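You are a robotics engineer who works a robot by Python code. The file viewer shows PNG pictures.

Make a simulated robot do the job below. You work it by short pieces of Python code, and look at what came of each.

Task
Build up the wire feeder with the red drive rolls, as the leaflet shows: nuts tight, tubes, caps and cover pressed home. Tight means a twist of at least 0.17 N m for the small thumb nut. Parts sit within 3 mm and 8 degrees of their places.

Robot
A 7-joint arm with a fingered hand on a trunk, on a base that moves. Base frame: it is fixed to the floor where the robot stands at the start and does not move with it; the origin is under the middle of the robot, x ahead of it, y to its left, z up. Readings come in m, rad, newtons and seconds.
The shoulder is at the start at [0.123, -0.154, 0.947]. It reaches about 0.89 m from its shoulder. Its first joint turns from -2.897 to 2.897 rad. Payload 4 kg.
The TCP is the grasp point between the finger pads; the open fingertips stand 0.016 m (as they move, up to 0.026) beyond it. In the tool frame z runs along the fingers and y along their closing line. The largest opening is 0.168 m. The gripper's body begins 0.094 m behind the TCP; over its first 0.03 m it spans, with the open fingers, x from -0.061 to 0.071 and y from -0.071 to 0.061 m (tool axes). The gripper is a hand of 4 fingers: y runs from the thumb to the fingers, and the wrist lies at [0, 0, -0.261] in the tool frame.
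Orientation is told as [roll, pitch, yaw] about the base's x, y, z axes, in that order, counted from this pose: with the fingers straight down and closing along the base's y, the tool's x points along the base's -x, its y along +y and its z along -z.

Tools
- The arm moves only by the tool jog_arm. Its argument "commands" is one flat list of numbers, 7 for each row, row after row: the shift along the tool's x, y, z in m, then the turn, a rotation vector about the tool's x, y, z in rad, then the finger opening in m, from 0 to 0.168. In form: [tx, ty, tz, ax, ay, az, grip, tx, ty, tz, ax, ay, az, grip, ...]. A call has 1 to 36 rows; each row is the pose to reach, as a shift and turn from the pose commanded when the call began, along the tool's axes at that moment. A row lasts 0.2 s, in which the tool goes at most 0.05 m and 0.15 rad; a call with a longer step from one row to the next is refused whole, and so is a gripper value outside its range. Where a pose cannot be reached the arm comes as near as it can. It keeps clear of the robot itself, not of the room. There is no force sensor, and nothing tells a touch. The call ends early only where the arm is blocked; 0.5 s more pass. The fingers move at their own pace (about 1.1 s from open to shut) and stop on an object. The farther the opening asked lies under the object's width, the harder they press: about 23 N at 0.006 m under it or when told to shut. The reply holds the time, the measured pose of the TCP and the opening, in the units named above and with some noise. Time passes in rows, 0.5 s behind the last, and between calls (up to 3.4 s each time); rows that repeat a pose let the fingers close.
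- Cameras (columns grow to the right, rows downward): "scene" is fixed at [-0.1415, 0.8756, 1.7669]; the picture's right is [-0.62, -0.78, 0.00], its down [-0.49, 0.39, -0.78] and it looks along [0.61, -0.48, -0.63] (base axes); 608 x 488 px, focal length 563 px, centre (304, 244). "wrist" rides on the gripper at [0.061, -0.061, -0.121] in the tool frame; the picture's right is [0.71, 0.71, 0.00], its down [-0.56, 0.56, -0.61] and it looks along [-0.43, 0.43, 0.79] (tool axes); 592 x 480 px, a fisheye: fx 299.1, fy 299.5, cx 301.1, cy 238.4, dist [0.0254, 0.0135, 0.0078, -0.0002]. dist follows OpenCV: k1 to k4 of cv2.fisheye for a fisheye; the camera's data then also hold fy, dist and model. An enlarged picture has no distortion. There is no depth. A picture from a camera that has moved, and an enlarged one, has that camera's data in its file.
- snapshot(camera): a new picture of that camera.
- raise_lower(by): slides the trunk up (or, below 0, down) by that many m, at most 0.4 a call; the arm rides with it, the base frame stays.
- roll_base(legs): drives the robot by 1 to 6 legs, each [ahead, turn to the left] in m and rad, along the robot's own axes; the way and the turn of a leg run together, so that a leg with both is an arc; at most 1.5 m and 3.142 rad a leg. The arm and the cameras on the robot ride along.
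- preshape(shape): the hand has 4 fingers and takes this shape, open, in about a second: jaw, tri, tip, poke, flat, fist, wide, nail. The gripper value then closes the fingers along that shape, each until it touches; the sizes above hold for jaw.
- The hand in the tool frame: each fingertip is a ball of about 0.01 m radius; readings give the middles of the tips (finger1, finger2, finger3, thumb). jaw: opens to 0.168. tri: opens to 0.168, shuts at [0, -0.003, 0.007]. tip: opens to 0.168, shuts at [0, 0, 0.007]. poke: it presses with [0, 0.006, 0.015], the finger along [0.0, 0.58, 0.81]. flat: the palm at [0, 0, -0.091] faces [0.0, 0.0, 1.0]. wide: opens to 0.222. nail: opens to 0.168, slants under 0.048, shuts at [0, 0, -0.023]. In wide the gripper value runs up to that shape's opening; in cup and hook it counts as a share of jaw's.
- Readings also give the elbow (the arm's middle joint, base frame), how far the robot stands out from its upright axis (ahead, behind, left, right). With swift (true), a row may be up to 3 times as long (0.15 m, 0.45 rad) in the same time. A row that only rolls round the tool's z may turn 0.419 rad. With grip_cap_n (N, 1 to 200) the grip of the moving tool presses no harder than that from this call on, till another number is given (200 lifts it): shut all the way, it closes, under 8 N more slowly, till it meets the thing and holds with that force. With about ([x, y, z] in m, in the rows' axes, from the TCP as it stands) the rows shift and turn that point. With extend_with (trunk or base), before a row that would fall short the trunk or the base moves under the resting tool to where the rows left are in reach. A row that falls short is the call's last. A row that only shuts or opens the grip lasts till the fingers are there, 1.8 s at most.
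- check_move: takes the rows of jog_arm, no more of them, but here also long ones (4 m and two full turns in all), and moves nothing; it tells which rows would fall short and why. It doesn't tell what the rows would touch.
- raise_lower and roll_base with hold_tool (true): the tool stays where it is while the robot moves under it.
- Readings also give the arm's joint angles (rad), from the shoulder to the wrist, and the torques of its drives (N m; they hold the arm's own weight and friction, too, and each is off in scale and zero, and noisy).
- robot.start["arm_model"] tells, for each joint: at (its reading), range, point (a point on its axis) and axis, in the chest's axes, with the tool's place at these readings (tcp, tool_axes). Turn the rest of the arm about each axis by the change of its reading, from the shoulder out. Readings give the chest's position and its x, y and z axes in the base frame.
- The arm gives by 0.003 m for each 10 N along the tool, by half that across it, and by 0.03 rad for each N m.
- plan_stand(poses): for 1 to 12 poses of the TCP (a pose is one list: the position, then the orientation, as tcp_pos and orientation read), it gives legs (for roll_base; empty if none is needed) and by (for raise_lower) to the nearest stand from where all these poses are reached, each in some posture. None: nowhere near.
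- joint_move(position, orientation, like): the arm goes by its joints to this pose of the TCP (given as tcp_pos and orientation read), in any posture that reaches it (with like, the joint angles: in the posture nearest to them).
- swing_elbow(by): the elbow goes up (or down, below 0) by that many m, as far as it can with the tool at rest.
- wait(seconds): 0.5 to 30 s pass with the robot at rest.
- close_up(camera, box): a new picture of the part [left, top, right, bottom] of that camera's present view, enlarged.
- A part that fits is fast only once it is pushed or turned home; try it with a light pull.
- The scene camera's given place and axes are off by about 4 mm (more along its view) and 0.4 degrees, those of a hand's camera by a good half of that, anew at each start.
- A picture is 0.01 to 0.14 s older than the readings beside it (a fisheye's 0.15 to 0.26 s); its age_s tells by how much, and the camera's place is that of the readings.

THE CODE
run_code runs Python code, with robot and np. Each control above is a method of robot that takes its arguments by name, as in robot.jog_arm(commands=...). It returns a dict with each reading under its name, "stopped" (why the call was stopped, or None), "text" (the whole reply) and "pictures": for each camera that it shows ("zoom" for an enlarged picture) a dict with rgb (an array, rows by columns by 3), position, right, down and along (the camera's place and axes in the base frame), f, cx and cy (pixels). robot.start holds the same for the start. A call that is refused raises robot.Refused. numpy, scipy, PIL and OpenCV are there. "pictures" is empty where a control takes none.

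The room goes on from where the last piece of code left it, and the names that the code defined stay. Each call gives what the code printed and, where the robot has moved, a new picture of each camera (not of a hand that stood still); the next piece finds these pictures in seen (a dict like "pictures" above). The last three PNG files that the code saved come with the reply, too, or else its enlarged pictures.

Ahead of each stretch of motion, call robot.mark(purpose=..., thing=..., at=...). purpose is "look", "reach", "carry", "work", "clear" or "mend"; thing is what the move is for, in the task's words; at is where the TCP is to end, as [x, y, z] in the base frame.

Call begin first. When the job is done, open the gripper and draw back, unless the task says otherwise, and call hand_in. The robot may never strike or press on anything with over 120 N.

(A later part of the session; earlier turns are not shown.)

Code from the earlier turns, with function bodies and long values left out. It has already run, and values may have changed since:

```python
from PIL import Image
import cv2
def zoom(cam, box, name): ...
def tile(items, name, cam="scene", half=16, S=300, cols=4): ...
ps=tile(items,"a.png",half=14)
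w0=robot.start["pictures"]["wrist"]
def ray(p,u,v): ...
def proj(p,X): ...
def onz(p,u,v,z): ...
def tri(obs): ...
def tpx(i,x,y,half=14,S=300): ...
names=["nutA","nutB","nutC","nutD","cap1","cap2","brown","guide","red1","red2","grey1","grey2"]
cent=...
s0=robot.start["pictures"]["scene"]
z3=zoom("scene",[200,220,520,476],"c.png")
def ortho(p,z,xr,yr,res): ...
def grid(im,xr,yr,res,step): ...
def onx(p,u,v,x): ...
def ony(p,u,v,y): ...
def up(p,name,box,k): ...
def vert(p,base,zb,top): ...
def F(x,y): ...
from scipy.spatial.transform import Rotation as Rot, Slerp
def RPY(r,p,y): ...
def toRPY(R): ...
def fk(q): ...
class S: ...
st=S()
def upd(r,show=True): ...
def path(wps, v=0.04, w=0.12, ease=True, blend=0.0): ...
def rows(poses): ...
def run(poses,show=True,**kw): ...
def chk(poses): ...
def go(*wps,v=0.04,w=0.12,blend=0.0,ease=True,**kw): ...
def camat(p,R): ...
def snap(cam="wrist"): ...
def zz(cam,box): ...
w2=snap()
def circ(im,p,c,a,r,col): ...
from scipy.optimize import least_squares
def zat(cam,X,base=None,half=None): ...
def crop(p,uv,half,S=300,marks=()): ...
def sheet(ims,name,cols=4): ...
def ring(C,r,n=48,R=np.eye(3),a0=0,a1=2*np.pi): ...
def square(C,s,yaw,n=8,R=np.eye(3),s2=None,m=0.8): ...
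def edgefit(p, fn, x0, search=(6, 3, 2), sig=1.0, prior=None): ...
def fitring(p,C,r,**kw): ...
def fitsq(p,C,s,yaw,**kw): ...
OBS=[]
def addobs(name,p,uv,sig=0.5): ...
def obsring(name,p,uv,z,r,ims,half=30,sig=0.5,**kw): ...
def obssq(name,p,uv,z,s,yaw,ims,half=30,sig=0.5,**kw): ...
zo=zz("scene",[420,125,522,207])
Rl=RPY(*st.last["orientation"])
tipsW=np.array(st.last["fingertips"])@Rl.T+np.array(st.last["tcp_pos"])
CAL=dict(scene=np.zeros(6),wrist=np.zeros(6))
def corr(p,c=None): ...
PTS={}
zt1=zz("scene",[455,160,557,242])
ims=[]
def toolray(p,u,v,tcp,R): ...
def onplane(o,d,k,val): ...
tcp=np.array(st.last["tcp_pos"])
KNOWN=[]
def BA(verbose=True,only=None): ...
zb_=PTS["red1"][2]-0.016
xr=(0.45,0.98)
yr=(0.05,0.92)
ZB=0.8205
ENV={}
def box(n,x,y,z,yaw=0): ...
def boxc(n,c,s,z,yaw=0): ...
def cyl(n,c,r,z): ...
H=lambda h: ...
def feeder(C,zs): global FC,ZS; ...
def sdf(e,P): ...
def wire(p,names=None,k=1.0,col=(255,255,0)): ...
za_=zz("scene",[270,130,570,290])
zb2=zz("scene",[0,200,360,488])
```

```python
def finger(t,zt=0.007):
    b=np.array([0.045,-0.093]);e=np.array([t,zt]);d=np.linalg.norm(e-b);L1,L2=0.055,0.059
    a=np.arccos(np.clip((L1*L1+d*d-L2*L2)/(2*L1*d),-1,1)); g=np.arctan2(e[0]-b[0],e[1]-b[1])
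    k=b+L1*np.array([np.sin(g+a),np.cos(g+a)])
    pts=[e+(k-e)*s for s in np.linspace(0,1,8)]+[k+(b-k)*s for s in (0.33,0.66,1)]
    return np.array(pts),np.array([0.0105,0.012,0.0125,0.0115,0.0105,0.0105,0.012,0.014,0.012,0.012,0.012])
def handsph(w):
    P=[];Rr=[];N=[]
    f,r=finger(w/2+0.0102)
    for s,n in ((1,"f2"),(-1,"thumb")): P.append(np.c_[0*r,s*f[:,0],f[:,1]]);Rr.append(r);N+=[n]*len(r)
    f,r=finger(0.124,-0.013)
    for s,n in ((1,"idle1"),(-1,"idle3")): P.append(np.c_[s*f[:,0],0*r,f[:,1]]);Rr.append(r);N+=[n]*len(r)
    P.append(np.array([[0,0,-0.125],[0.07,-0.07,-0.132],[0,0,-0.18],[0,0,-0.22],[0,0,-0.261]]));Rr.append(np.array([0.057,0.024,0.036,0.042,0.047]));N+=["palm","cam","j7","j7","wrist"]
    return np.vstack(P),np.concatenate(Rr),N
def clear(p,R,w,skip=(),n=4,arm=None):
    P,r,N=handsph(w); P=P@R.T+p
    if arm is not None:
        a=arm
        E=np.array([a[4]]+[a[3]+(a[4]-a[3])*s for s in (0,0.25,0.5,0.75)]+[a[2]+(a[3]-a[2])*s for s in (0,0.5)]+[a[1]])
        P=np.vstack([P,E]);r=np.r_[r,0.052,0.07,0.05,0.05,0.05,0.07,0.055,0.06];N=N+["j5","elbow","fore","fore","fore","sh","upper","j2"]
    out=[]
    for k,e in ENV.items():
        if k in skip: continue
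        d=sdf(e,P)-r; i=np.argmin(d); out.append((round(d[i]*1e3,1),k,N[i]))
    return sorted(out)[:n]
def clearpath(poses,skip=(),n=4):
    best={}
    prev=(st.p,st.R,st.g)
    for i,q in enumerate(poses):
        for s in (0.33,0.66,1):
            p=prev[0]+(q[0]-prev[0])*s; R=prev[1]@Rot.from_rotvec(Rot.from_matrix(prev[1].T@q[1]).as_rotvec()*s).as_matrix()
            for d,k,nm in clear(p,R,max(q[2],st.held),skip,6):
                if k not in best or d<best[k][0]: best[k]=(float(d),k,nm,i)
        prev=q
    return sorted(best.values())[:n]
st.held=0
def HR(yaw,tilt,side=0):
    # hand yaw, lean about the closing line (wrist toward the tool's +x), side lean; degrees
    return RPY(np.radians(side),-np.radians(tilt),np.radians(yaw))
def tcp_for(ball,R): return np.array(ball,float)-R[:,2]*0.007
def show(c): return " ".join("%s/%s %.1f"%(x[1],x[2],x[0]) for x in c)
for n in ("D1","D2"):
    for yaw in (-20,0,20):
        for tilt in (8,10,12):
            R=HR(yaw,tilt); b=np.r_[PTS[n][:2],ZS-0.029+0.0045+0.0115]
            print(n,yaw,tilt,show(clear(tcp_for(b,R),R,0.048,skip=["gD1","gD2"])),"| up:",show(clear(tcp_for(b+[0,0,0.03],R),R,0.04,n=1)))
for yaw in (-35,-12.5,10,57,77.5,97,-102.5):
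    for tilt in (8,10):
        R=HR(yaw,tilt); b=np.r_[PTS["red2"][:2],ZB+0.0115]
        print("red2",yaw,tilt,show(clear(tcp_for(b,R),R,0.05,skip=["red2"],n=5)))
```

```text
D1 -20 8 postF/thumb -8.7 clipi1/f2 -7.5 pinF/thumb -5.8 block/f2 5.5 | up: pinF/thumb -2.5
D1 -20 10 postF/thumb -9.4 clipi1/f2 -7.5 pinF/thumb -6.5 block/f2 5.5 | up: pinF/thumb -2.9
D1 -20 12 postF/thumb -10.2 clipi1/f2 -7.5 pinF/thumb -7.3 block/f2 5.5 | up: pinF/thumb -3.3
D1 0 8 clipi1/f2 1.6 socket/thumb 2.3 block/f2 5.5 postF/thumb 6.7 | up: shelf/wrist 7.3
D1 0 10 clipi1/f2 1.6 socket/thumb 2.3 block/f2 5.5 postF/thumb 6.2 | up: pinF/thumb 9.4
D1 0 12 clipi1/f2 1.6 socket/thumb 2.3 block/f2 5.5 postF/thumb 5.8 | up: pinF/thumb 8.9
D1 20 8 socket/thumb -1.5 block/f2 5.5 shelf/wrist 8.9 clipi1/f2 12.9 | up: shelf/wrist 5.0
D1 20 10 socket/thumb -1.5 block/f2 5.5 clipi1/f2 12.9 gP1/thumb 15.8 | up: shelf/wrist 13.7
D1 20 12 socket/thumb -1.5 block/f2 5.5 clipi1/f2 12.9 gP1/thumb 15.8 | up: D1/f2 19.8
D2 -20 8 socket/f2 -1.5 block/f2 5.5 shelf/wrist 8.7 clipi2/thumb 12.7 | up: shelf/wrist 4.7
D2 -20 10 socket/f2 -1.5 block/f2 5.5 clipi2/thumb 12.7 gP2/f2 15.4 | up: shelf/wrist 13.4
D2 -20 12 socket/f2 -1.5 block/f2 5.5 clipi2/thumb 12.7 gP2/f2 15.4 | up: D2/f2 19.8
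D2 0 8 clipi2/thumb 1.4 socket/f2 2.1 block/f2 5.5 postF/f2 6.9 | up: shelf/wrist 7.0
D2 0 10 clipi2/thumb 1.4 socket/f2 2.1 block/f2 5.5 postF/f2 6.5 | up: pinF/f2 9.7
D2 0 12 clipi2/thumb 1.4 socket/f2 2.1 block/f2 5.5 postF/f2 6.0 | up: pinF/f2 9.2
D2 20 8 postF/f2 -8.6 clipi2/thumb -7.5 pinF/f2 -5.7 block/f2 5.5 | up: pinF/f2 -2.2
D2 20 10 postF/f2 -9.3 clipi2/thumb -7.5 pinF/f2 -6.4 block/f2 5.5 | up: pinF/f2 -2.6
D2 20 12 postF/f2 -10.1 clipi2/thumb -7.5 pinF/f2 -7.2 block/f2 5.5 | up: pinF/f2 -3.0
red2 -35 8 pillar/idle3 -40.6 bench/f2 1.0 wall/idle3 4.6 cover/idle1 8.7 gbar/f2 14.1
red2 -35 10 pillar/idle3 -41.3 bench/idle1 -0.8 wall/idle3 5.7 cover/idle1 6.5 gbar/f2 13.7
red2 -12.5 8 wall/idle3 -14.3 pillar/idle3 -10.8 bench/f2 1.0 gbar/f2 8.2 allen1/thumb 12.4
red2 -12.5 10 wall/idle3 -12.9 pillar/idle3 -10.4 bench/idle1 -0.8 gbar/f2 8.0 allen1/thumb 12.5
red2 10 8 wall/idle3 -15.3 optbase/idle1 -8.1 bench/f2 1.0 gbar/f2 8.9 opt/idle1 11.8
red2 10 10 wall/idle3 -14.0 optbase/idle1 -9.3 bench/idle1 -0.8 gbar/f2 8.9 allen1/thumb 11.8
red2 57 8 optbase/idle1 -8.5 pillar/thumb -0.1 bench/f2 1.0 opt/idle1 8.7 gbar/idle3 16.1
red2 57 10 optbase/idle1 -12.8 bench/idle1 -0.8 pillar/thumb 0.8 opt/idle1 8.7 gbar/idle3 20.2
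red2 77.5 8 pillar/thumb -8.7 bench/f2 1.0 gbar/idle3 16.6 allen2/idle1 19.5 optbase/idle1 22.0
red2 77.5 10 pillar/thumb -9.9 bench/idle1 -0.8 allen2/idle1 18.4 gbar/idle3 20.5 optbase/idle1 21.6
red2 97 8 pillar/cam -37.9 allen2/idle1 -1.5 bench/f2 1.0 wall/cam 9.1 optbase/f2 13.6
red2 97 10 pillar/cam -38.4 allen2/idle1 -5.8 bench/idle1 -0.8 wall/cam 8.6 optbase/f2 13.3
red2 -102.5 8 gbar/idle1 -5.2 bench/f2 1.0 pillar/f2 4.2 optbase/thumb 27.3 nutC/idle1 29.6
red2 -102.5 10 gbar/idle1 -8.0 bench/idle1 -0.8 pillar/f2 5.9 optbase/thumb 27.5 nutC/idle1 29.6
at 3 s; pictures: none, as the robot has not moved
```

```python
def RZ(deg): return Rot.from_rotvec([0,0,np.radians(deg)]).as_matrix()
res=[]
for tilt in (-11,-9,-7,-5,5,7,9,11):
  for side in (-5,-2.5,0,2.5,5):
    for yaw in np.arange(-180,180,2.5):
        R=HR(yaw,tilt,side); b=np.r_[PTS["red2"][:2],ZB+0.012]
        c1=clear(tcp_for(b,R),R,0.05,skip=["red2","bench"],n=2)
        if c1[0][0]<2: continue
        for k in range(4):
            R2=RZ(12.5+90*k)@R
            if R2[0,2]<0.05: continue
            for n in ("D1","D2"):
                b2=np.r_[PTS[n][:2],ZS-0.029+0.0045+0.012+0.004]
                c2=min(clear(tcp_for(b2,R2),R2,0.047,skip=["gD1","gD2"],n=1)[0],clear(tcp_for(b2+[0,0,0.026],R2),R2,0.04,n=1)[0])
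                res.append((min(c1[0][0],c2[0]),tilt,side,yaw,(yaw+12.5+90*k+180)%360-180,n,c1[0],c2))
res.sort(key=lambda x:-x[0])
for x in res[:25]: print(x[:6],show(x[6:]))
```

```text
(np.float64(5.9), -11, 5, np.float64(-72.5), np.float64(-150.0), 'D1') allen2/idle3 8.1 socket/f2 5.9
(np.float64(5.9), -11, 5, np.float64(-70.0), np.float64(-147.5), 'D1') optbase/thumb 8.6 socket/f2 5.9
(np.float64(5.9), -11, 5, np.float64(-67.5), np.float64(-145.0), 'D1') optbase/thumb 8.8 socket/f2 5.9
(np.float64(5.9), -9, 5, np.float64(-72.5), np.float64(-150.0), 'D1') optbase/thumb 8.6 socket/f2 5.9
(np.float64(5.9), -9, 5, np.float64(-70.0), np.float64(-147.5), 'D1') optbase/thumb 8.6 socket/f2 5.9
(np.float64(5.9), -9, 5, np.float64(-67.5), np.float64(-145.0), 'D1') optbase/thumb 8.8 socket/f2 5.9
(np.float64(5.9), -7, 5, np.float64(-75.0), np.float64(-152.5), 'D1') allen2/idle3 7.3 socket/f2 5.9
(np.float64(5.9), -7, 5, np.float64(-72.5), np.float64(-150.0), 'D1') optbase/thumb 8.7 socket/f2 5.9
(np.float64(5.9), -7, 5, np.float64(-70.0), np.float64(-147.5), 'D1') optbase/thumb 8.6 socket/f2 5.9
(np.float64(5.9), -7, 5, np.float64(-67.5), np.float64(-145.0), 'D1') optbase/thumb 8.8 socket/f2 5.9
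(np.float64(5.4), -9, 5, np.float64(-65.0), np.float64(-142.5), 'D1') pillar/idle3 5.4 socket/f2 5.9
(np.float64(5.4), -7, 5, np.float64(-65.0), np.float64(-142.5), 'D1') pillar/idle3 5.4 socket/f2 5.9
(np.float64(5.3), -11, 5, np.float64(-65.0), np.float64(-142.5), 'D1') pillar/idle3 5.3 socket/f2 5.9
(np.float64(4.8), -9, 5, np.float64(-75.0), np.float64(-152.5), 'D1') allen2/idle3 4.8 socket/f2 5.9
(np.float64(4.5), -9, 2.5, np.float64(-75.0), np.float64(-152.5), 'D1') allen2/idle3 5.6 socket/f2 4.5
(np.float64(4.5), -9, 2.5, np.float64(-72.5), np.float64(-150.0), 'D1') pillar/palm 8.8 socket/f2 4.5
(np.float64(4.5), -9, 2.5, np.float64(-70.0), np.float64(-147.5), 'D1') pillar/palm 7.9 socket/f2 4.5
(np.float64(4.5), -9, 2.5, np.float64(-67.5), np.float64(-145.0), 'D1') pillar/palm 7.0 socket/f2 4.5
(np.float64(4.4), -11, 2.5, np.float64(-72.5), np.float64(-150.0), 'D1') pillar/palm 7.3 socket/f2 4.4
(np.float64(4.4), -11, 2.5, np.float64(-70.0), np.float64(-147.5), 'D1') pillar/palm 6.2 socket/f2 4.4
(np.float64(4.4), -11, 2.5, np.float64(-67.5), np.float64(-145.0), 'D1') pillar/palm 5.1 socket/f2 4.4
(np.float64(4.3), -7, 2.5, np.float64(-75.0), np.float64(-152.5), 'D1') allen2/idle3 8.0 shelf/wrist 4.3
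(np.float64(4.2), -9, 2.5, np.float64(-65.0), np.float64(-142.5), 'D1') pillar/idle3 4.2 socket/f2 4.5
(np.float64(4.2), -7, 2.5, np.float64(-77.5), np.float64(-155.0), 'D1') allen2/idle3 4.2 shelf/wrist 4.5
(np.float64(4.1), -11, 2.5, np.float64(-75.0), np.float64(-152.5), 'D1') allen2/idle3 4.1 socket/f2 4.4
at 3 s; pictures: none, as the robot has not moved
```

```python
Rg=HR(-17.7,10); b=np.r_[PTS["red1"][:2],ZB+0.012]
robot.mark(purpose="reach",thing="red drive roll",at=[float(x) for x in tcp_for(b,Rg)])
pp=path([(tcp_for(b+[0,0,0.04],Rg),Rg,0.062)])
print(show(clearpath(pp)), show(clear(tcp_for(b,Rg),Rg,0.062,skip=["red1"])))
if chk(pp): r=run(pp)
w3=snap(); zr=zat("wrist",PTS["red1"],corr(w3),half=70); Image.fromarray(zr["rgb"]).save("a.png")
zf3=zat("wrist",np.r_[FC,0.88],corr(w3),half=80); Image.fromarray(zf3["rgb"]).save("b.png")
```

```text
red1/thumb 31.1 bench/f2 41.5 block/idle3 52.8 nutA/f2 64.8 bench/f2 1.5 block/idle3 19.8 nutA/idle3 36.5 tray1/idle3 53.2
6 rows: every row is in reach
fingertips at the last pose, as now bent (base frame): [[0.413, 0.01, 0.871], [0.547, 0.016, 0.873], [0.646, -0.065, 0.914], [0.519, -0.072, 0.873]]
stopped None | tcp [ 0.5319 -0.0276  0.88  ] rpy [0.001, -0.176, -0.309] w 0.0635 | err mm [0.3 0.6 0.6] rot [ 0.    -0.002  0.   ]
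  q [1.847, -2.007, 1.257, 0.119, -1.15, 1.658, 0.04] tau [-0.16, 0.17, -18.73, -6.25, 0.24, 0.12, -0.08] elbow [0.2739, -0.1204, 1.0516] chest [0.0002, -0.0005, 1.0078]
  tips [[0.1237, 0.0004, -0.013], [-0.0007, 0.0397, 0.0065], [-0.1242, -0.0002, -0.0134], [0.0007, -0.0408, 0.0059]]
at 5 s; pictures: scene, wrist, a.png, b.png
```

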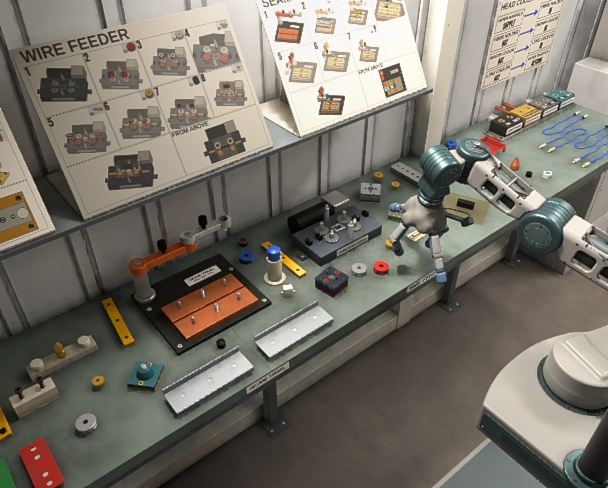

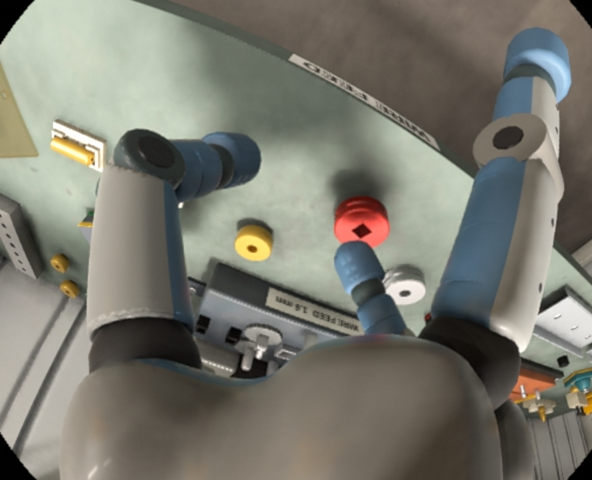

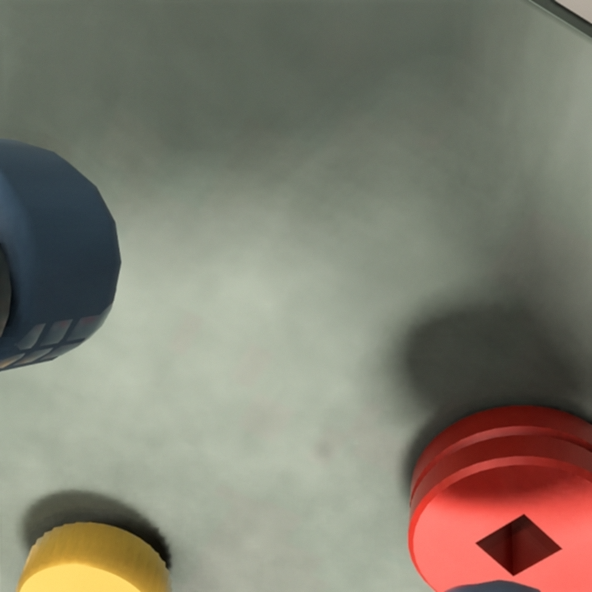

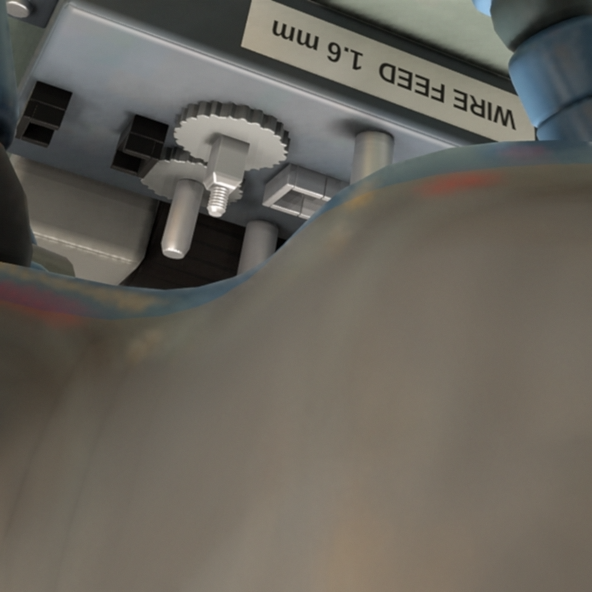

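```python
s1=snap("scene")
d=np.abs(cv2.GaussianBlur(s1["rgb"].astype(float),(0,0),1)-cv2.GaussianBlur(s0["rgb"].astype(float),(0,0),1)).max(2)
Image.fromarray(cv2.resize(np.hstack([s1["rgb"],np.clip(d*4,0,255).astype(np.uint8)[...,None].repeat(3,2)]),None,fx=1.2,fy=1.2)).save("a.png")
zr=zz("wrist",[310,175,450,315]); Image.fromarray(zr["rgb"]).save("b.png")
zs_=zz("scene",[330,220,432,302]); Image.fromarray(zs_["rgb"]).save("c.png")
print(onz(corr(s1),381,265.5,0.8365), st.last["text"])
```

```text
[0.5649 0.0544 0.8365] clock: 4.3
tcp_pos: [0.5319, -0.0276, 0.88]
orientation: [0.001, -0.176, -0.309]
width: 0.0635
shape: tip
fingertips: [[0.1237, 0.0004, -0.013], [-0.0007, 0.0397, 0.0065], [-0.1242, -0.0002, -0.0134], [0.0007, -0.0408, 0.0059]]
joint angles: [1.847, -2.007, 1.257, 0.119, -1.15, 1.658, 0.04]
joint torques: [-0.16, 0.17, -18.73, -6.25, 0.24, 0.12, -0.08]
elbow: [0.2739, -0.1204, 1.0516]
joints allow a turn about the tool's z of: [3.142, -3.316]
trunk travel left (down, up): [-0.51, 0.08]
robot x, y, heading: [0.0025, -0.0048, 0.001]
stands out: [0.662, 0.255, 0.267, 0.267]
chest position: [0.0002, -0.0005, 1.0078]
chest axes: [[1.0, 0.0, 0.0001], [0.0, 1.0, 0.0], [-0.0001, 0.0, 1.0]]
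at 5 s; pictures: a.png, b.png, c.png
```

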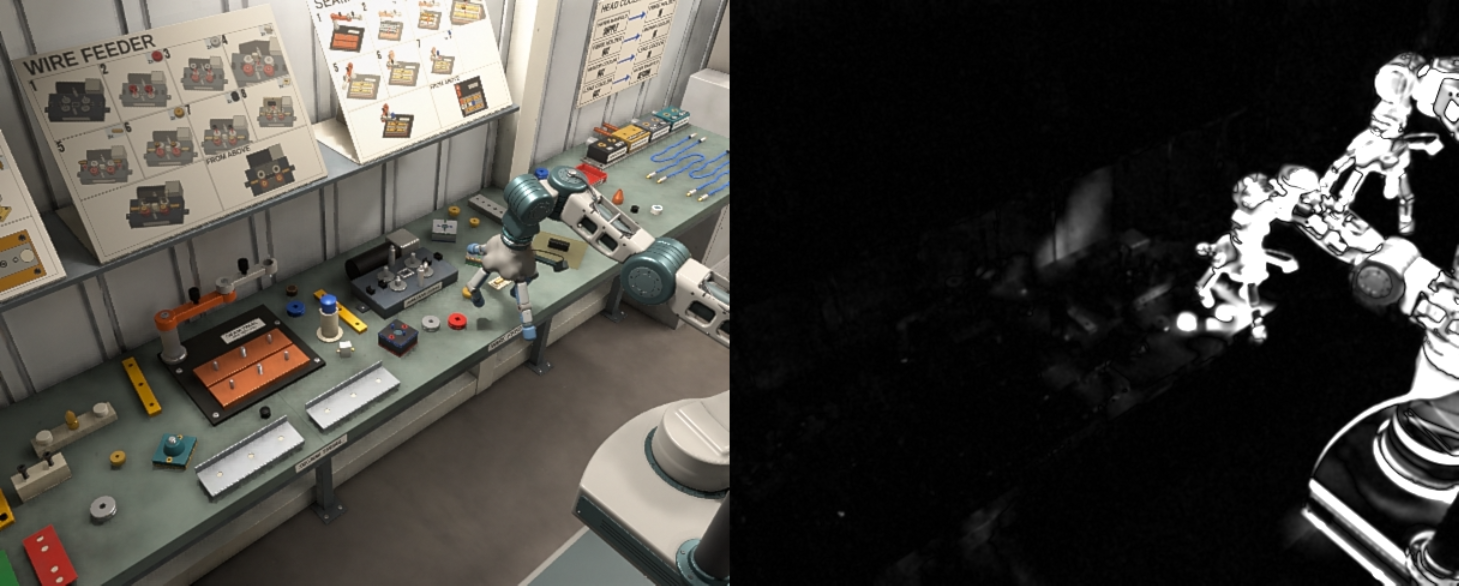

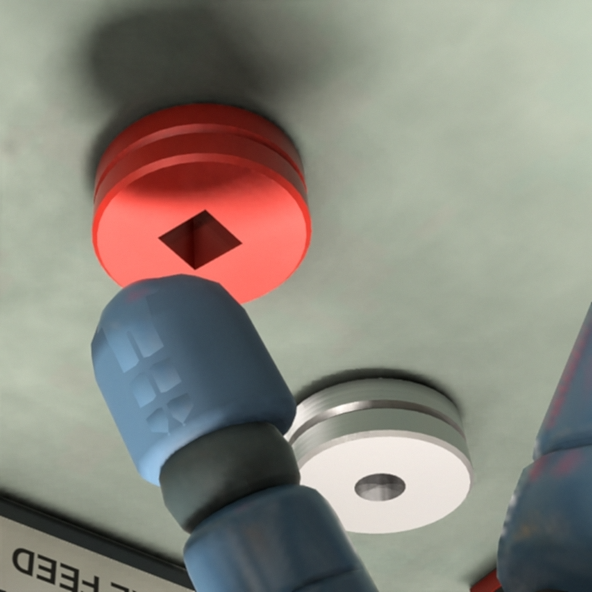

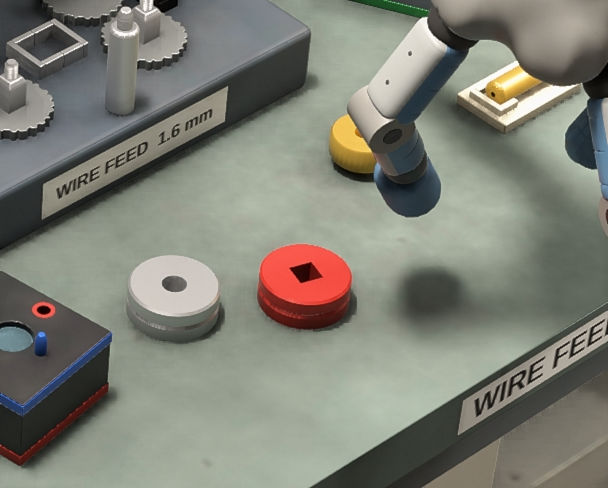

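```python
def ob(name,p,uv,z,shape,ims,size,yaw=0,half=40,sig=0.5,search=(4,2,2),add=True):
    c=corr(p); C=onz(c,*uv,z)
    if shape=="ring": C,size,e=fitring(c,C,size,search=search); out=ring(C,size)
    else: C,size,yaw,e=fitsq(c,C,size,np.radians(yaw),search=search); out=square(C,size,yaw,m=1)
    uv=proj(c,C)[0]
    if add: addobs(name,p,uv,sig)
    half=max(half,1.3*np.abs(proj(c,out)-uv).max())
    ims.append(crop(p,uv,half,240,[(proj(c,out),(0,255,0))])); print(name,C,"size",round(size,4),"yaw",round(np.degrees(yaw),1),"e",round(e,2)); return uv
print([onz(corr(zr),*uv,0.8365) for uv in [(158,238),(205,210),(242,243),(195,269)]])
ims=[]
ob("red1b",zr,(200,240),0.8365,"sq",ims,0.0105,-15); ob("red1b",zs_,(306,272),0.8365,"sq",ims,0.0105,-15)
ob("grey1",zr,(379,487),0.8365,"ring",ims,0.0052); ob("grey1",zs_,(174,284),0.8365,"ring",ims,0.0052)
zn=zz("wrist",[210,200,300,290]); ob("nutA",zn,proj(corr(zn),PTS["nutA"])[0],0.8375,"ring",ims,0.0042,search=(8,4,2))
zn=zz("wrist",[20,230,110,320]); Image.fromarray(zn["rgb"]).save("b.png")
addobs("D2",zf3,(216,212),1.5); addobs("P2",zf3,(174,253),1.5)
sheet(ims,"a.png",5)
BA()
```

```text
[array([0.5573, 0.0204, 0.8365]), array([0.5472, 0.0233, 0.8365]), array([0.5501, 0.0334, 0.8365]), array([0.5601, 0.0304, 0.8365])]
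red1b [0.5537 0.0268 0.8365] size 0.0107 yaw -16.5 e 0.02
red1b [0.5639 0.0545 0.8365] size 0.0104 yaw -17.0 e 0.04
grey1 [0.593  0.1026 0.8365] size 0.0053 yaw 0.0 e 0.04
grey1 [0.5934 0.103  0.8365] size 0.0052 yaw 0.0 e 0.04
nutA [ 0.6149 -0.0321  0.8375] size 0.0044 yaw 0.0 e 0.04
scene [-0.     -0.0002 -0.0106  0.001   0.0058 -0.001 ] [0.0032 0.0031 0.0049 0.0024 0.0021 0.0026]
wrist [ 0.0004 -0.0006  0.0014 -0.0037  0.0081 -0.0028] [0.0016 0.0013 0.0013 0.0022 0.0022 0.0025]
D1 [0.7069 0.0979 0.8822] sd [1.4 1.7 1.7] res [0.0, 0.1]
D2 [0.7071 0.0176 0.8824] sd [1.3 1.6 1.6] res [0.5, 0.9, 0.5, 0.6]
P1 [0.7479 0.0983 0.8844] sd [1.4 1.8 1.7] res [0.5, 1.2]
P2 [0.7482 0.0178 0.8841] sd [1.3 1.7 1.6] res [0.2, 1.6, 1.1, 0.8]
PB [0.7757 0.0581 0.9083] sd [1.4 1.8 1.7] res [0.0, 0.1]
PF [0.6795 0.0579 0.9084] sd [1.3 1.7 1.6] res [0.1, 0.3]
blue2 [ 0.8703 -0.5857  0.8323] sd [2.9 2.7 3.1] res [0.6, 0.6, 0.2]
cap2 [ 0.591  -0.6263  0.8353] sd [2.8 4.1 4.3] res [0.3, 0.5]
grey1 [0.5936 0.1029 0.8349] sd [1.3 1.7 1.5] res [0.2, 0.1, 0.6, 0.3, 0.3]
hole1 [ 0.585  -0.2867  0.8234] sd [1.5 1.7 1.9] res [0.4, 0.3]
hole2 [ 0.624  -0.3724  0.8245] sd [1.7 2.  2.3] res [0.4, 0.3]
leaf [ 0.7309 -0.2261  1.1812] sd [2.2 1.5 1.6] res [2.3, 0.2]
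nutA [ 0.6149 -0.0327  0.8362] sd [1.2 1.6 1.5] res [0.8, 0.2, 0.3, 0.3]
opt [ 0.6845 -0.4933  0.8591] sd [1.9 2.1 2.6] res [0.5, 0.4, 0.2]
red1 [ 0.5329 -0.0293  0.8347] sd [1.2 1.6 1.4] res [0.1, 0.3, 0.1]
red1b [0.5733 0.0412 0.8095] sd [1.3 1.6 1.6] res [0.6, 20.6]
red2 [ 0.8029 -0.419   0.8363] sd [1.9 1.9 2.3] res [0.1, 0.1]
shelfB [ 0.7253 -0.2538  1.1584] sd [2.5 1.6 1.7] res [0.0, 0.0]
shelfT [ 0.7258 -0.2539  1.1691] sd [2.5 1.6 1.7] res [1.1, 0.2]
at 5 s; pictures: b.png, a.png
```

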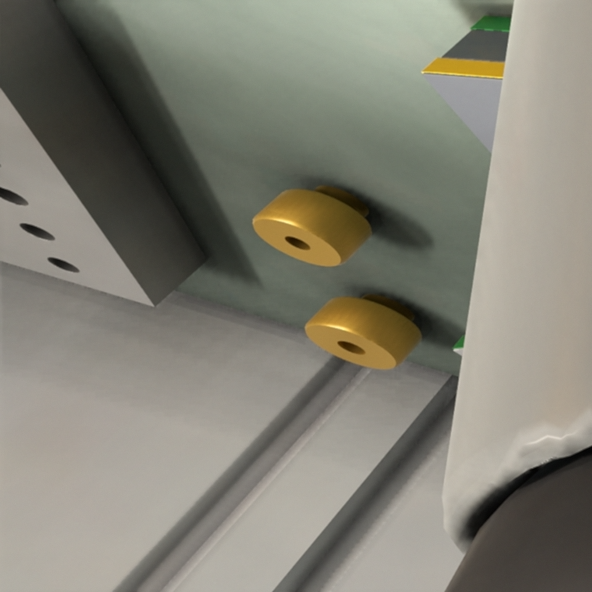

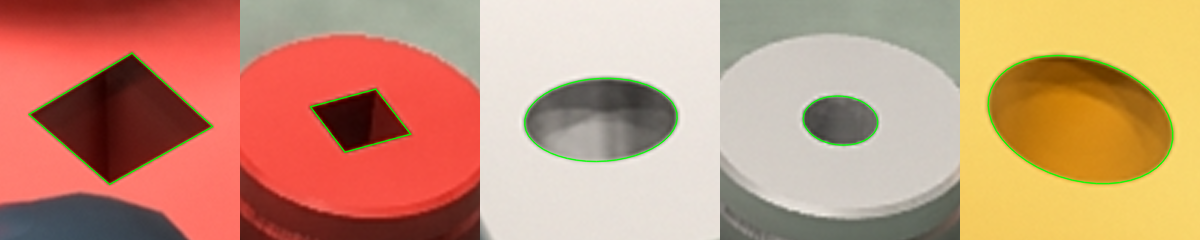

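```python
OBS[:]=[o for o in OBS if o["n"]!="red1b"]
addobs("nutC",zn,(297,243),1.0); addobs("nutB",zn,(351,347),1.0)
addobs("nutC",ps[2],tpx(2,755,137.5)[1:],0.5); addobs("nutB",ps[1],tpx(1,455,132)[1:],0.5)
upd(robot.wait(seconds=0.5))
zr=zz("wrist",[310,175,450,315]); Image.fromarray(zr["rgb"]).save("b.png")
zs_=zz("scene",[330,220,432,302]); Image.fromarray(zs_["rgb"]).save("c.png")
```

```text
stopped None | tcp [ 0.5323 -0.028   0.8799] rpy [0.001, -0.174, -0.311] w 0.0635 | err mm [0.7 0.2 0.5] rot [ 0.001  0.    -0.002]
  q [1.845, -2.005, 1.255, 0.122, -1.147, 1.658, 0.038] tau [0.51, -0.34, -18.72, -6.56, 0.18, 0.06, -0.04] elbow [0.2739, -0.1204, 1.0516] chest [0.0004, -0.0005, 1.0077]
  tips [[0.1237, 0.0004, -0.013], [-0.0007, 0.0397, 0.0065], [-0.1242, -0.0002, -0.0134], [0.0007, -0.0408, 0.0059]]
at 5 s; pictures: scene, wrist, b.png, c.png
```

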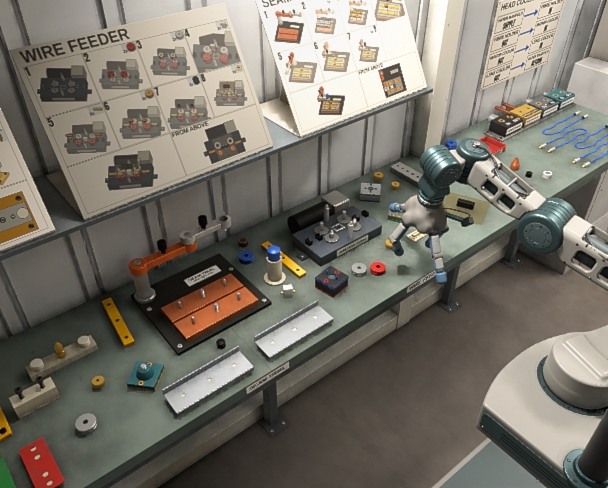

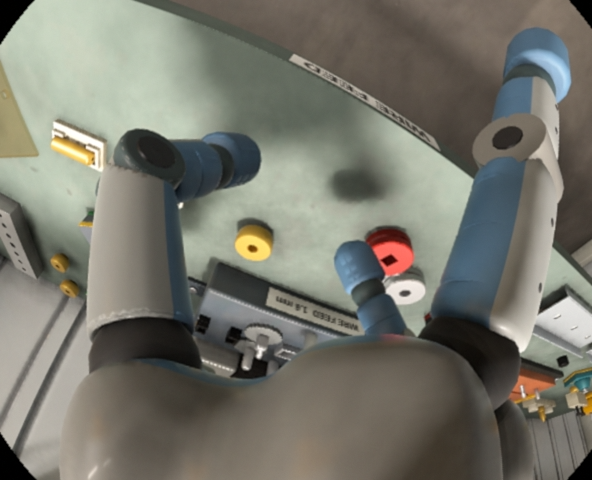

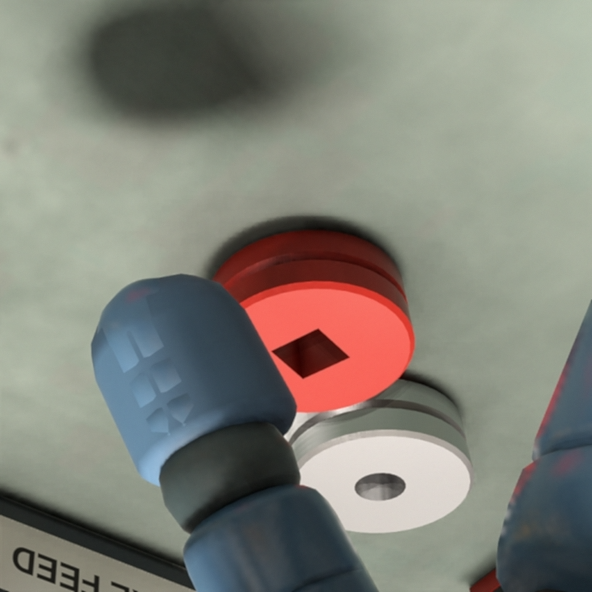

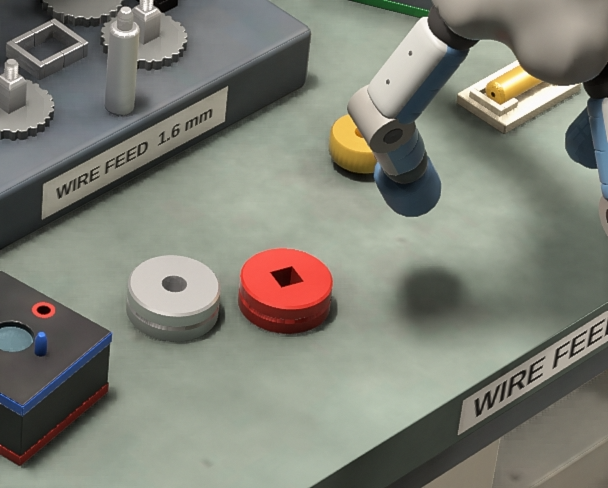

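```python
ims=[]
ob("red1b",zr,(311,353),0.835,"sq",ims,0.0105,-17); ob("red1b",zs_,(287,277),0.835,"sq",ims,0.0105,-17)
sheet(ims,"a.png",2)
BA(only=["red1b","grey1","D1","D2","P1","P2","nutB","nutC","red2","red1"])
def setenv():
    feeder((np.mean([PTS[n][0] for n in("D1","D2","P1","P2")]),np.mean([PTS[n][1] for n in("D1","D2","P1","P2")])),(PTS["D1"][2]+PTS["D2"][2])/2)
setenv()
ZB=PTS["grey1"][2]-0.016; box("bench",(0.487,0.93),(-1.5,1.5),(ZB-0.035,ZB)); print("ZB",ZB)
cyl("red1",PTS["red1b"],0.02,H(0.016))
res=[]
for tilt in (9,11,13):
  for side in (-2.5,0,2.5):
    for yaw in np.arange(-90,90,2.5):
        R=HR(yaw,tilt,side); b=np.r_[PTS["red1b"][:2],ZB+0.012]
        c1=clear(tcp_for(b,R),R,0.050,skip=["red1","bench"],n=2)
        if c1[0][0]<1: continue
        for k in range(4):
            R2=RZ(17+90*k)@R
            if R2[0,2]<0.05: continue
            n="D2"
            b2=np.r_[PTS[n][:2],ZS-0.029+0.0045+0.012+0.004]
            c2=min(clear(tcp_for(b2,R2),R2,0.047,skip=["gD1","gD2"],n=1)[0],clear(tcp_for(b2+[0,0,0.026],R2),R2,0.04,n=1)[0])
            res.append((min(c1[0][0],c2[0]),tilt,side,yaw,(yaw+17+90*k+180)%360-180,n,c1[0],c2))
res.sort(key=lambda x:-x[0])
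for x in res[:14]: print(np.array(x[:5]),show(x[6:]))
```

```text
red1b [0.5669 0.0621 0.835 ] size 0.0107 yaw -16.6 e 0.03
red1b [0.567  0.0626 0.835 ] size 0.0104 yaw -17.1 e 0.05
scene [-0.0001  0.0004 -0.01    0.0015  0.006  -0.0003] [0.0032 0.0031 0.0044 0.0023 0.0021 0.0025]
wrist [ 0.0002 -0.001   0.001  -0.0035  0.0078 -0.0025] [0.0015 0.0012 0.0013 0.002  0.0018 0.0024]
D1 [0.707  0.0975 0.882 ] sd [1.3 1.7 1.6] res [0.1, 0.2]
D2 [0.7072 0.0172 0.8821] sd [1.3 1.6 1.5] res [0.6, 1.0, 0.6, 0.6]
P1 [0.748  0.0978 0.8841] sd [1.4 1.7 1.7] res [0.4, 1.1]
P2 [0.7483 0.0174 0.8838] sd [1.3 1.6 1.6] res [0.2, 1.6, 1.2, 0.7]
grey1 [0.5936 0.1027 0.8346] sd [1.2 1.6 1.5] res [0.2, 0.1, 0.5, 0.3, 0.0]
nutB [ 0.8767 -0.2443  0.8367] sd [1.8 1.9 2. ] res [0.1, 0.1]
nutC [ 0.8053 -0.2462  0.837 ] sd [1.7 1.9 2. ] res [0.1, 0.0]
red1 [ 0.5329 -0.0297  0.8343] sd [1.2 1.5 1.4] res [0.1, 0.3, 0.2]
red1b [0.5673 0.0621 0.8344] sd [1.3 1.5 1.4] res [0.0, 0.1]
red2 [ 0.8032 -0.4199  0.8358] sd [1.8 1.8 2.1] res [0.1, 0.2]
ZB 0.8185935930037609
[  5.8  11.    2.5  17.5 -55.5] grey1/f2 6.8 socket/f2 5.8
[  5.8  13.    2.5  17.5 -55.5] grey1/f2 6.9 socket/f2 5.8
[  5.4  11.    2.5  20.  -53. ] gD1/idle3 8.2 socket/f2 5.4
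[  5.3  11.    2.5  15.  -58. ] grey1/f2 5.3 shelf/wrist 5.8
[  5.3  13.    2.5  15.  -58. ] grey1/f2 5.3 P2/f2 6.3
[  5.3  13.    2.5  20.  -53. ] grey1/f2 8.4 socket/f2 5.3
[ 5.2 11.   2.5 67.5 -5.5] cubepins/idle3 5.3 clipi2/thumb 5.2
[ 5.2 13.   2.5 67.5 -5.5] cubepins/idle3 9.4 clipi2/thumb 5.2
[ 5.1 11.   2.5 65.  -8. ] cubepins/idle3 7.0 socket/f2 5.1
[ 5.1 13.   2.5 65.  -8. ] cubepins/idle3 10.9 socket/f2 5.1
[  5.   11.    2.5  22.5 -50.5] gD1/idle3 9.7 socket/f2 5.0
[  5.   13.    2.5  22.5 -50.5] grey1/f2 9.9 socket/f2 5.0
[  4.8   9.    2.5  25.  -48. ] block/idle3 6.2 socket/f2 4.8
[  4.8   9.    2.5  62.5 -10.5] cubepins/idle3 6.7 socket/f2 4.8
at 5 s; pictures: a.png
```

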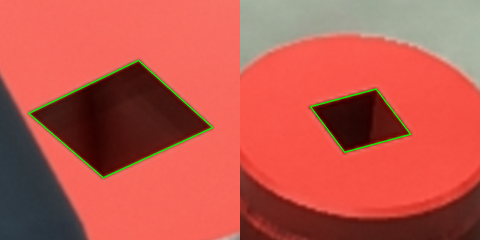

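```python
Rg=HR(67,9); b=np.r_[PTS["red1b"][:2],ZB+0.0122]
robot.mark(purpose="reach",thing="red drive roll",at=[float(x) for x in tcp_for(b,Rg)])
pp=path([(tcp_for([0.54,0.02,0.875],HR(35,9)),HR(35,9),0.060),(tcp_for(b+[0,0,0.03],Rg),Rg,0.058),(tcp_for(b+[0,0,0.012],Rg),Rg,0.058,0.012)],w=0.14,blend=0.7)
print(show(clearpath(pp,n=6)),"|", show(clear(tcp_for(b,Rg),Rg,0.058,skip=["red1"],n=5)))
if chk(pp) and clearpath(pp)[0][0]>4: 
    r=run(pp)
    zr=zz("wrist",[230,150,370,290]); Image.fromarray(zr["rgb"]).save("b.png")
    zs_=zz("scene",[330,220,432,302]); Image.fromarray(zs_["rgb"]).save("c.png")
```

```text
red1/f2 10.4 cubepins/idle3 13.2 bench/f2 13.7 pinF/idle3 17.8 postF/idle3 19.5 cube/idle3 23.9 | cubepins/idle3 1.4 bench/f2 1.7 cube/idle3 11.9 grey1/thumb 26.7 block/thumb 34.4
14 rows: every row is in reach
fingertips at the last pose, as now bent (base frame): [[0.518, -0.054, 0.844], [0.53, 0.078, 0.844], [0.614, 0.172, 0.882], [0.604, 0.046, 0.844]]
stopped None | tcp [0.5682 0.0614 0.8498] rpy [0.001, -0.157, 1.172] w 0.058 | err mm [1.3 0.3 0.1] rot [0.    0.001 0.003]
  q [1.396, -1.639, 1.192, 0.335, -1.199, 1.436, -1.297] tau [0.48, -0.43, -18.63, -6.51, 0.13, -0.27, -0.01] elbow [0.3388, -0.1028, 1.0639] chest [-0.0, 0.0002, 0.9979]
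  tips [[0.1237, 0.0004, -0.013], [-0.0002, 0.0389, 0.0063], [-0.1242, -0.0002, -0.0134], [0.0004, -0.0395, 0.007]]
at 8 s; pictures: scene, wrist, b.png, c.png
```

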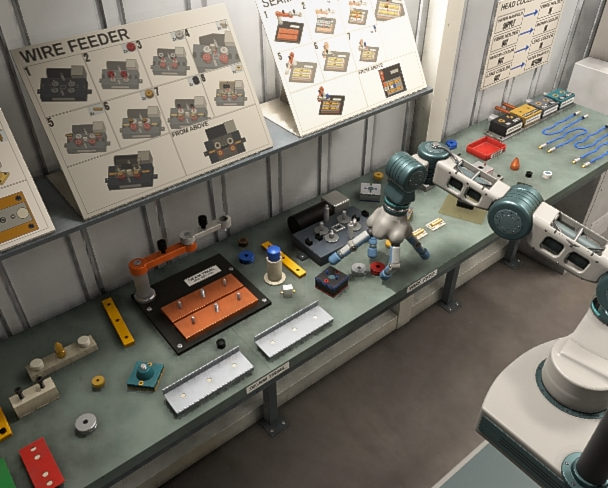

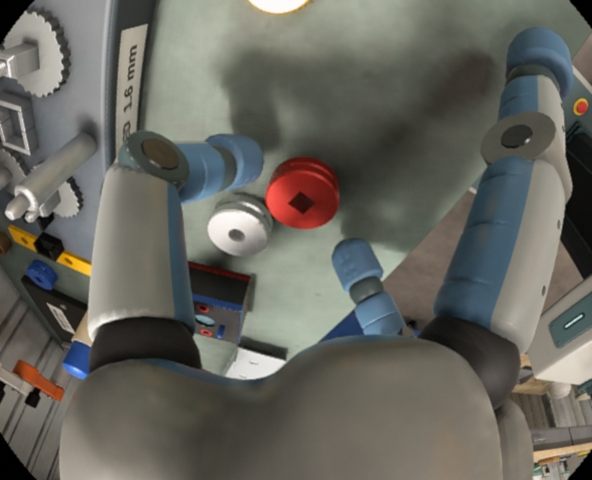

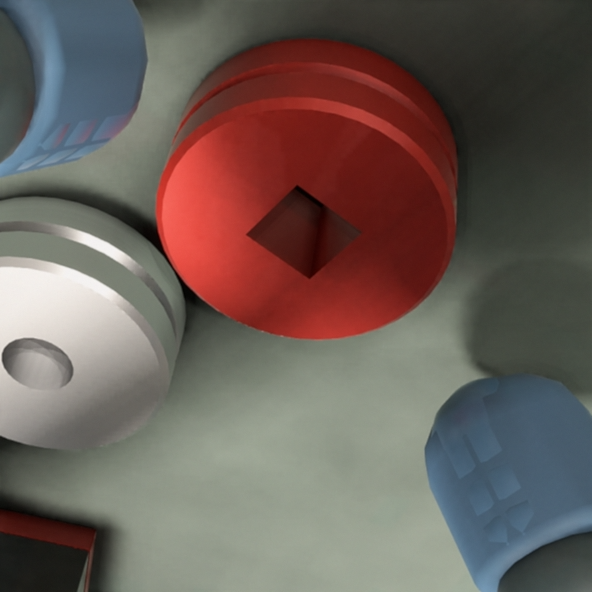

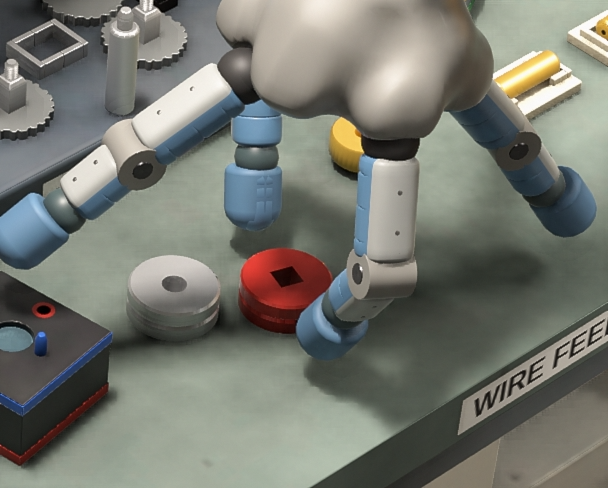

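```python
ims=[]
def obp(name,p,shape,ims,size,yaw=0,X=None,**kw):
    X=PTS[name] if X is None else X
    return ob(name,p,proj(corr(p),X)[0],X[2],shape,ims,size,yaw,**kw)
obp("red1b",zr,"sq",ims,0.0106,-17,search=(12,5,2))
wc=corr(snap())
zg=zat("wrist",PTS["grey1"],wc); obp("grey1",zg,"ring",ims,0.0052,search=(14,6,2))
zp=zz("wrist",[0,160,90,250]); Image.fromarray(zp["rgb"]).save("b.png"); print(proj(corr(zp),[PTS["PF"],PTS["D1"]]))
zcb=zz("wrist",[170,260,270,360]); Image.fromarray(zcb["rgb"]).save("c.png")
sheet(ims,"a.png",2)
BA(only=["red1b","grey1","D1","D2","P1","P2","PF","nutB","nutC","red2","red1","shelfB"])
```

```text
red1b [0.5684 0.0614 0.8344] size 0.0108 yaw -16.9 e 0.09
grey1 [0.5934 0.1028 0.8346] size 0.0051 yaw 0.0 e 0.81
[[115.037  386.1262]
 [243.8413 389.8834]]
scene [-0.0003  0.001  -0.0119  0.0016  0.0056 -0.0005] [0.0029 0.0028 0.0037 0.0021 0.002  0.0023]
wrist [ 0.0001 -0.0009  0.0007 -0.0035  0.0083 -0.0028] [0.0006 0.001  0.001  0.0018 0.0015 0.0023]
D1 [0.7072 0.0982 0.8819] sd [0.8 0.8 1.5] res [0.1, 0.2]
D2 [0.7074 0.0178 0.882 ] sd [0.7 0.7 1.5] res [0.5, 0.9, 0.7, 0.6]
P1 [0.7482 0.0986 0.8841] sd [0.9 0.9 1.6] res [0.4, 1.1]
P2 [0.7486 0.018  0.8837] sd [0.8 0.8 1.5] res [0.3, 1.6, 1.3, 0.8]
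PF [0.6798 0.0581 0.9081] sd [0.7 0.7 1.5] res [0.1, 0.3]
grey1 [0.5935 0.1034 0.8344] sd [0.5 0.6 1.4] res [0.4, 0.2, 0.5, 0.2, 0.3, 0.2]
nutB [ 0.8772 -0.2439  0.8365] sd [1.5 1.4 2. ] res [0.2, 0.1]
nutC [ 0.8057 -0.2459  0.8368] sd [1.4 1.4 1.9] res [0.0, 0.0]
red1 [ 0.5329 -0.0292  0.8341] sd [0.5 0.4 1.4] res [0.2, 0.3, 0.3]
red1b [0.5682 0.0623 0.8335] sd [0.5 0.4 1.4] res [0.2, 0.9, 0.2]
red2 [ 0.8037 -0.4198  0.8356] sd [1.5 1.4 2.1] res [0.1, 0.2]
shelfB [ 0.7255 -0.2542  1.1586] sd [2.4 1.2 1.6] res [0.5, 0.1]
at 8 s; pictures: b.png, c.png, a.png
```

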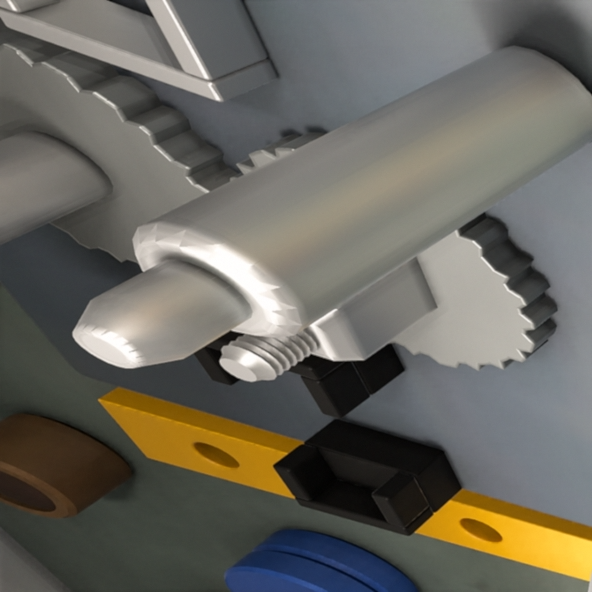

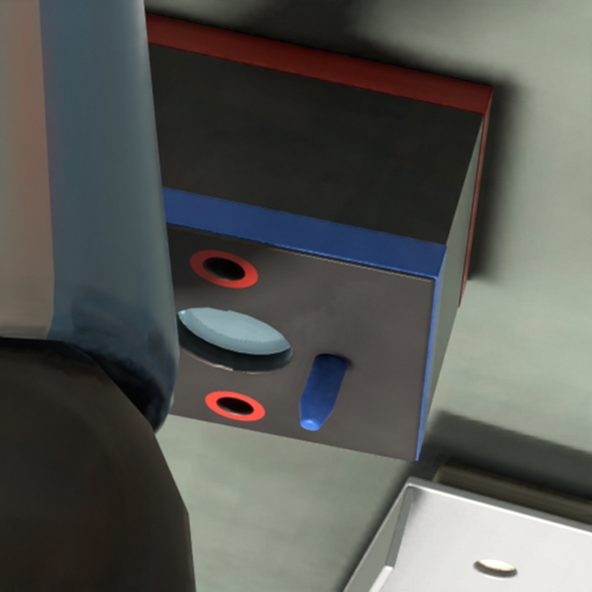

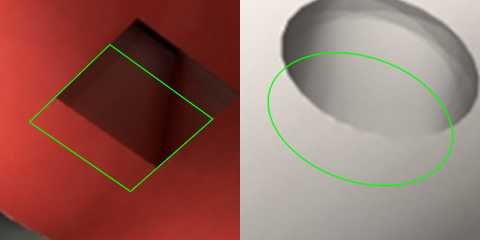

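```python
del OBS[-2:]
def coarse(p,uv,rad):
    img=cv2.GaussianBlur(p["rgb"].astype(np.float32),(0,0),1.5)
    gx=cv2.Sobel(img,-1,1,0);gy=cv2.Sobel(img,-1,0,1)
    t=np.gradient(uv,axis=0); t/=np.linalg.norm(t,axis=1)[:,None]+1e-9; n=np.stack([-t[:,1],t[:,0]],1)
    o=np.arange(-rad,rad+1); S=np.zeros((len(o),len(o)))
    for (u,v),(a,b_) in zip(uv,n):
        U=np.clip(np.round(u+o).astype(int),0,img.shape[1]-1);V=np.clip(np.round(v+o).astype(int),0,img.shape[0]-1)
        S+=np.sqrt(np.linalg.norm(gx[V][:,U]*a+gy[V][:,U]*b_,axis=2))
    i,j=np.unravel_index(np.argmax(S),S.shape); return np.array([o[j],o[i]])
def obp(name,p,shape,ims,size,yaw=0,X=None,rad=35,**kw):
    X=PTS[name] if X is None else np.array(X); c=corr(p)
    out=ring(X,size) if shape=="ring" else square(X,size,np.radians(yaw))
    d=coarse(p,proj(c,out),rad)
    return ob(name,p,proj(c,X)[0]+d,X[2],shape,ims,size,yaw,**kw)
ims=[]
obp("red1b",zr,"sq",ims,0.0106,-17); obp("grey1",zg,"ring",ims,0.0052,rad=45)
addobs("PF",zp,(103,348),3); addobs("D1",zp,(238,369),3)
addobs("cpin",zcb,(311,425),2); addobs("cpin",zs_,(41,334),1)
sheet(ims,"a.png",2)
BA()
```

```text
red1b [0.5672 0.0588 0.8335] size 0.0108 yaw -16.6 e 0.05
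grey1 [0.5934 0.0985 0.8344] size 0.0054 yaw 0.0 e 0.08
scene [-0.001   0.0021 -0.0058  0.0033  0.007  -0.0012] [0.0028 0.0028 0.0033 0.0021 0.0019 0.0023]
wrist [-0.0021 -0.0007  0.0021 -0.0022  0.007  -0.0035] [0.0005 0.001  0.0009 0.0016 0.0014 0.0023]
D1 [0.7088 0.0955 0.8812] sd [0.7 0.7 1.4] res [0.1, 0.6, 1.2]
D2 [0.709  0.0153 0.8814] sd [0.7 0.7 1.5] res [0.5, 0.9, 0.6, 0.6]
P1 [0.7498 0.0958 0.8832] sd [0.9 0.8 1.5] res [0.4, 1.0]
P2 [0.7501 0.0154 0.8831] sd [0.8 0.7 1.5] res [0.2, 1.5, 1.2, 0.7]
PB [0.7776 0.0556 0.9072] sd [0.9 0.8 1.5] res [0.1, 0.2]
PF [0.6816 0.0554 0.9071] sd [0.7 0.6 1.4] res [0.1, 1.1, 1.2]
blue2 [ 0.8714 -0.5877  0.8329] sd [2.6 2.3 2.9] res [0.6, 0.6, 0.2]
cap2 [ 0.5929 -0.6285  0.8353] sd [2.7 3.9 4.1] res [0.2, 0.4]
cpin [0.5836 0.1871 0.8617] sd [0.7 0.7 1.4] res [1.1, 0.8]
grey1 [0.5954 0.1006 0.8337] sd [0.5 0.5 1.4] res [0.2, 0.2, 0.5, 0.2, 0.1, 0.1]
hole1 [ 0.5873 -0.2895  0.8223] sd [1.  0.9 1.8] res [0.5, 0.4]
hole2 [ 0.6264 -0.3755  0.8235] sd [1.3 1.3 2.2] res [0.4, 0.3]
leaf [ 0.7322 -0.2277  1.1807] sd [2.  1.  1.5] res [2.0, 0.2]
nutA [ 0.6169 -0.0352  0.8352] sd [0.5 0.5 1.4] res [0.6, 0.1, 0.1, 0.2]
nutB [ 0.8785 -0.2464  0.8364] sd [1.5 1.4 1.9] res [0.2, 0.1]
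nutC [ 0.8071 -0.2483  0.8367] sd [1.4 1.3 1.9] res [0.0, 0.0]
opt [ 0.6859 -0.4954  0.8595] sd [1.7 1.8 2.4] res [0.3, 0.3, 0.2]
red1 [ 0.5349 -0.0316  0.8337] sd [0.5 0.4 1.3] res [0.1, 0.3, 0.2]
red1b [0.5693 0.0602 0.8337] sd [0.5 0.4 1.3] res [0.1, 0.3, 0.1]
red2 [ 0.805  -0.4217  0.8359] sd [1.5 1.4 2. ] res [0.1, 0.2]
shelfB [ 0.7266 -0.2554  1.158 ] sd [2.3 1.2 1.6] res [0.3, 0.1]
shelfT [ 0.7271 -0.2555  1.1687] sd [2.4 1.2 1.6] res [1.5, 0.3]
at 8 s; pictures: a.png
```

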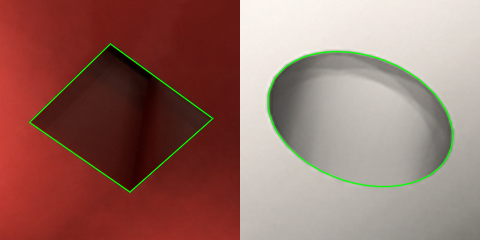

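```python
setenv(); ZB=0.818; box("bench",(0.487,0.93),(-1.5,1.5),(ZB-0.035,ZB)); box("shelf",(0.725,0.93),(-0.256,1.3),(1.157,1.170))
cyl("red1",PTS["red1b"],0.02,H(0.016)); cyl("grey1",PTS["grey1"],0.02,H(0.016))
zc_=zz("scene",[280,240,382,322]); 
print(proj(corr(zc_),PTS["cpin"])); up(zc_,"a.png",(200,130,420,350),3)
p2=onz(corr(z3),264,100,0.8617); 
del ENV["cubepins"]; cyl("cpin1",PTS["cpin"],0.003,H(0.044)); cyl("cpin2",(0.6165,0.181),0.003,H(0.044)); boxc("cube",(0.600,0.184),(0.055,0.055),H(0.032),-11)
for yaw in (67,64,62):
    Rg=HR(yaw,9); b=np.r_[PTS["red1b"][:2],ZB+0.0122]
    print(yaw,show(clear(tcp_for(b,Rg),Rg,0.056,skip=["red1"],n=5)))
Image.fromarray(wire(zc_,["cube","cpin1","cpin2","red1","grey1"],k=1.5)).save("b.png")
```

```text
[[339.0921 215.5712]]
67 cpin2/idle3 0.3 bench/f2 1.7 cube/idle3 8.9 cpin1/idle3 23.9 grey1/thumb 25.6
64 bench/f2 1.7 cpin2/idle3 3.1 cube/idle3 8.9 grey1/thumb 27.3 cpin1/idle3 30.0
62 bench/f2 1.7 cpin2/idle3 6.0 cube/idle3 8.9 grey1/thumb 28.4 cpin1/idle3 34.1
at 8 s; pictures: a.png, b.png
```

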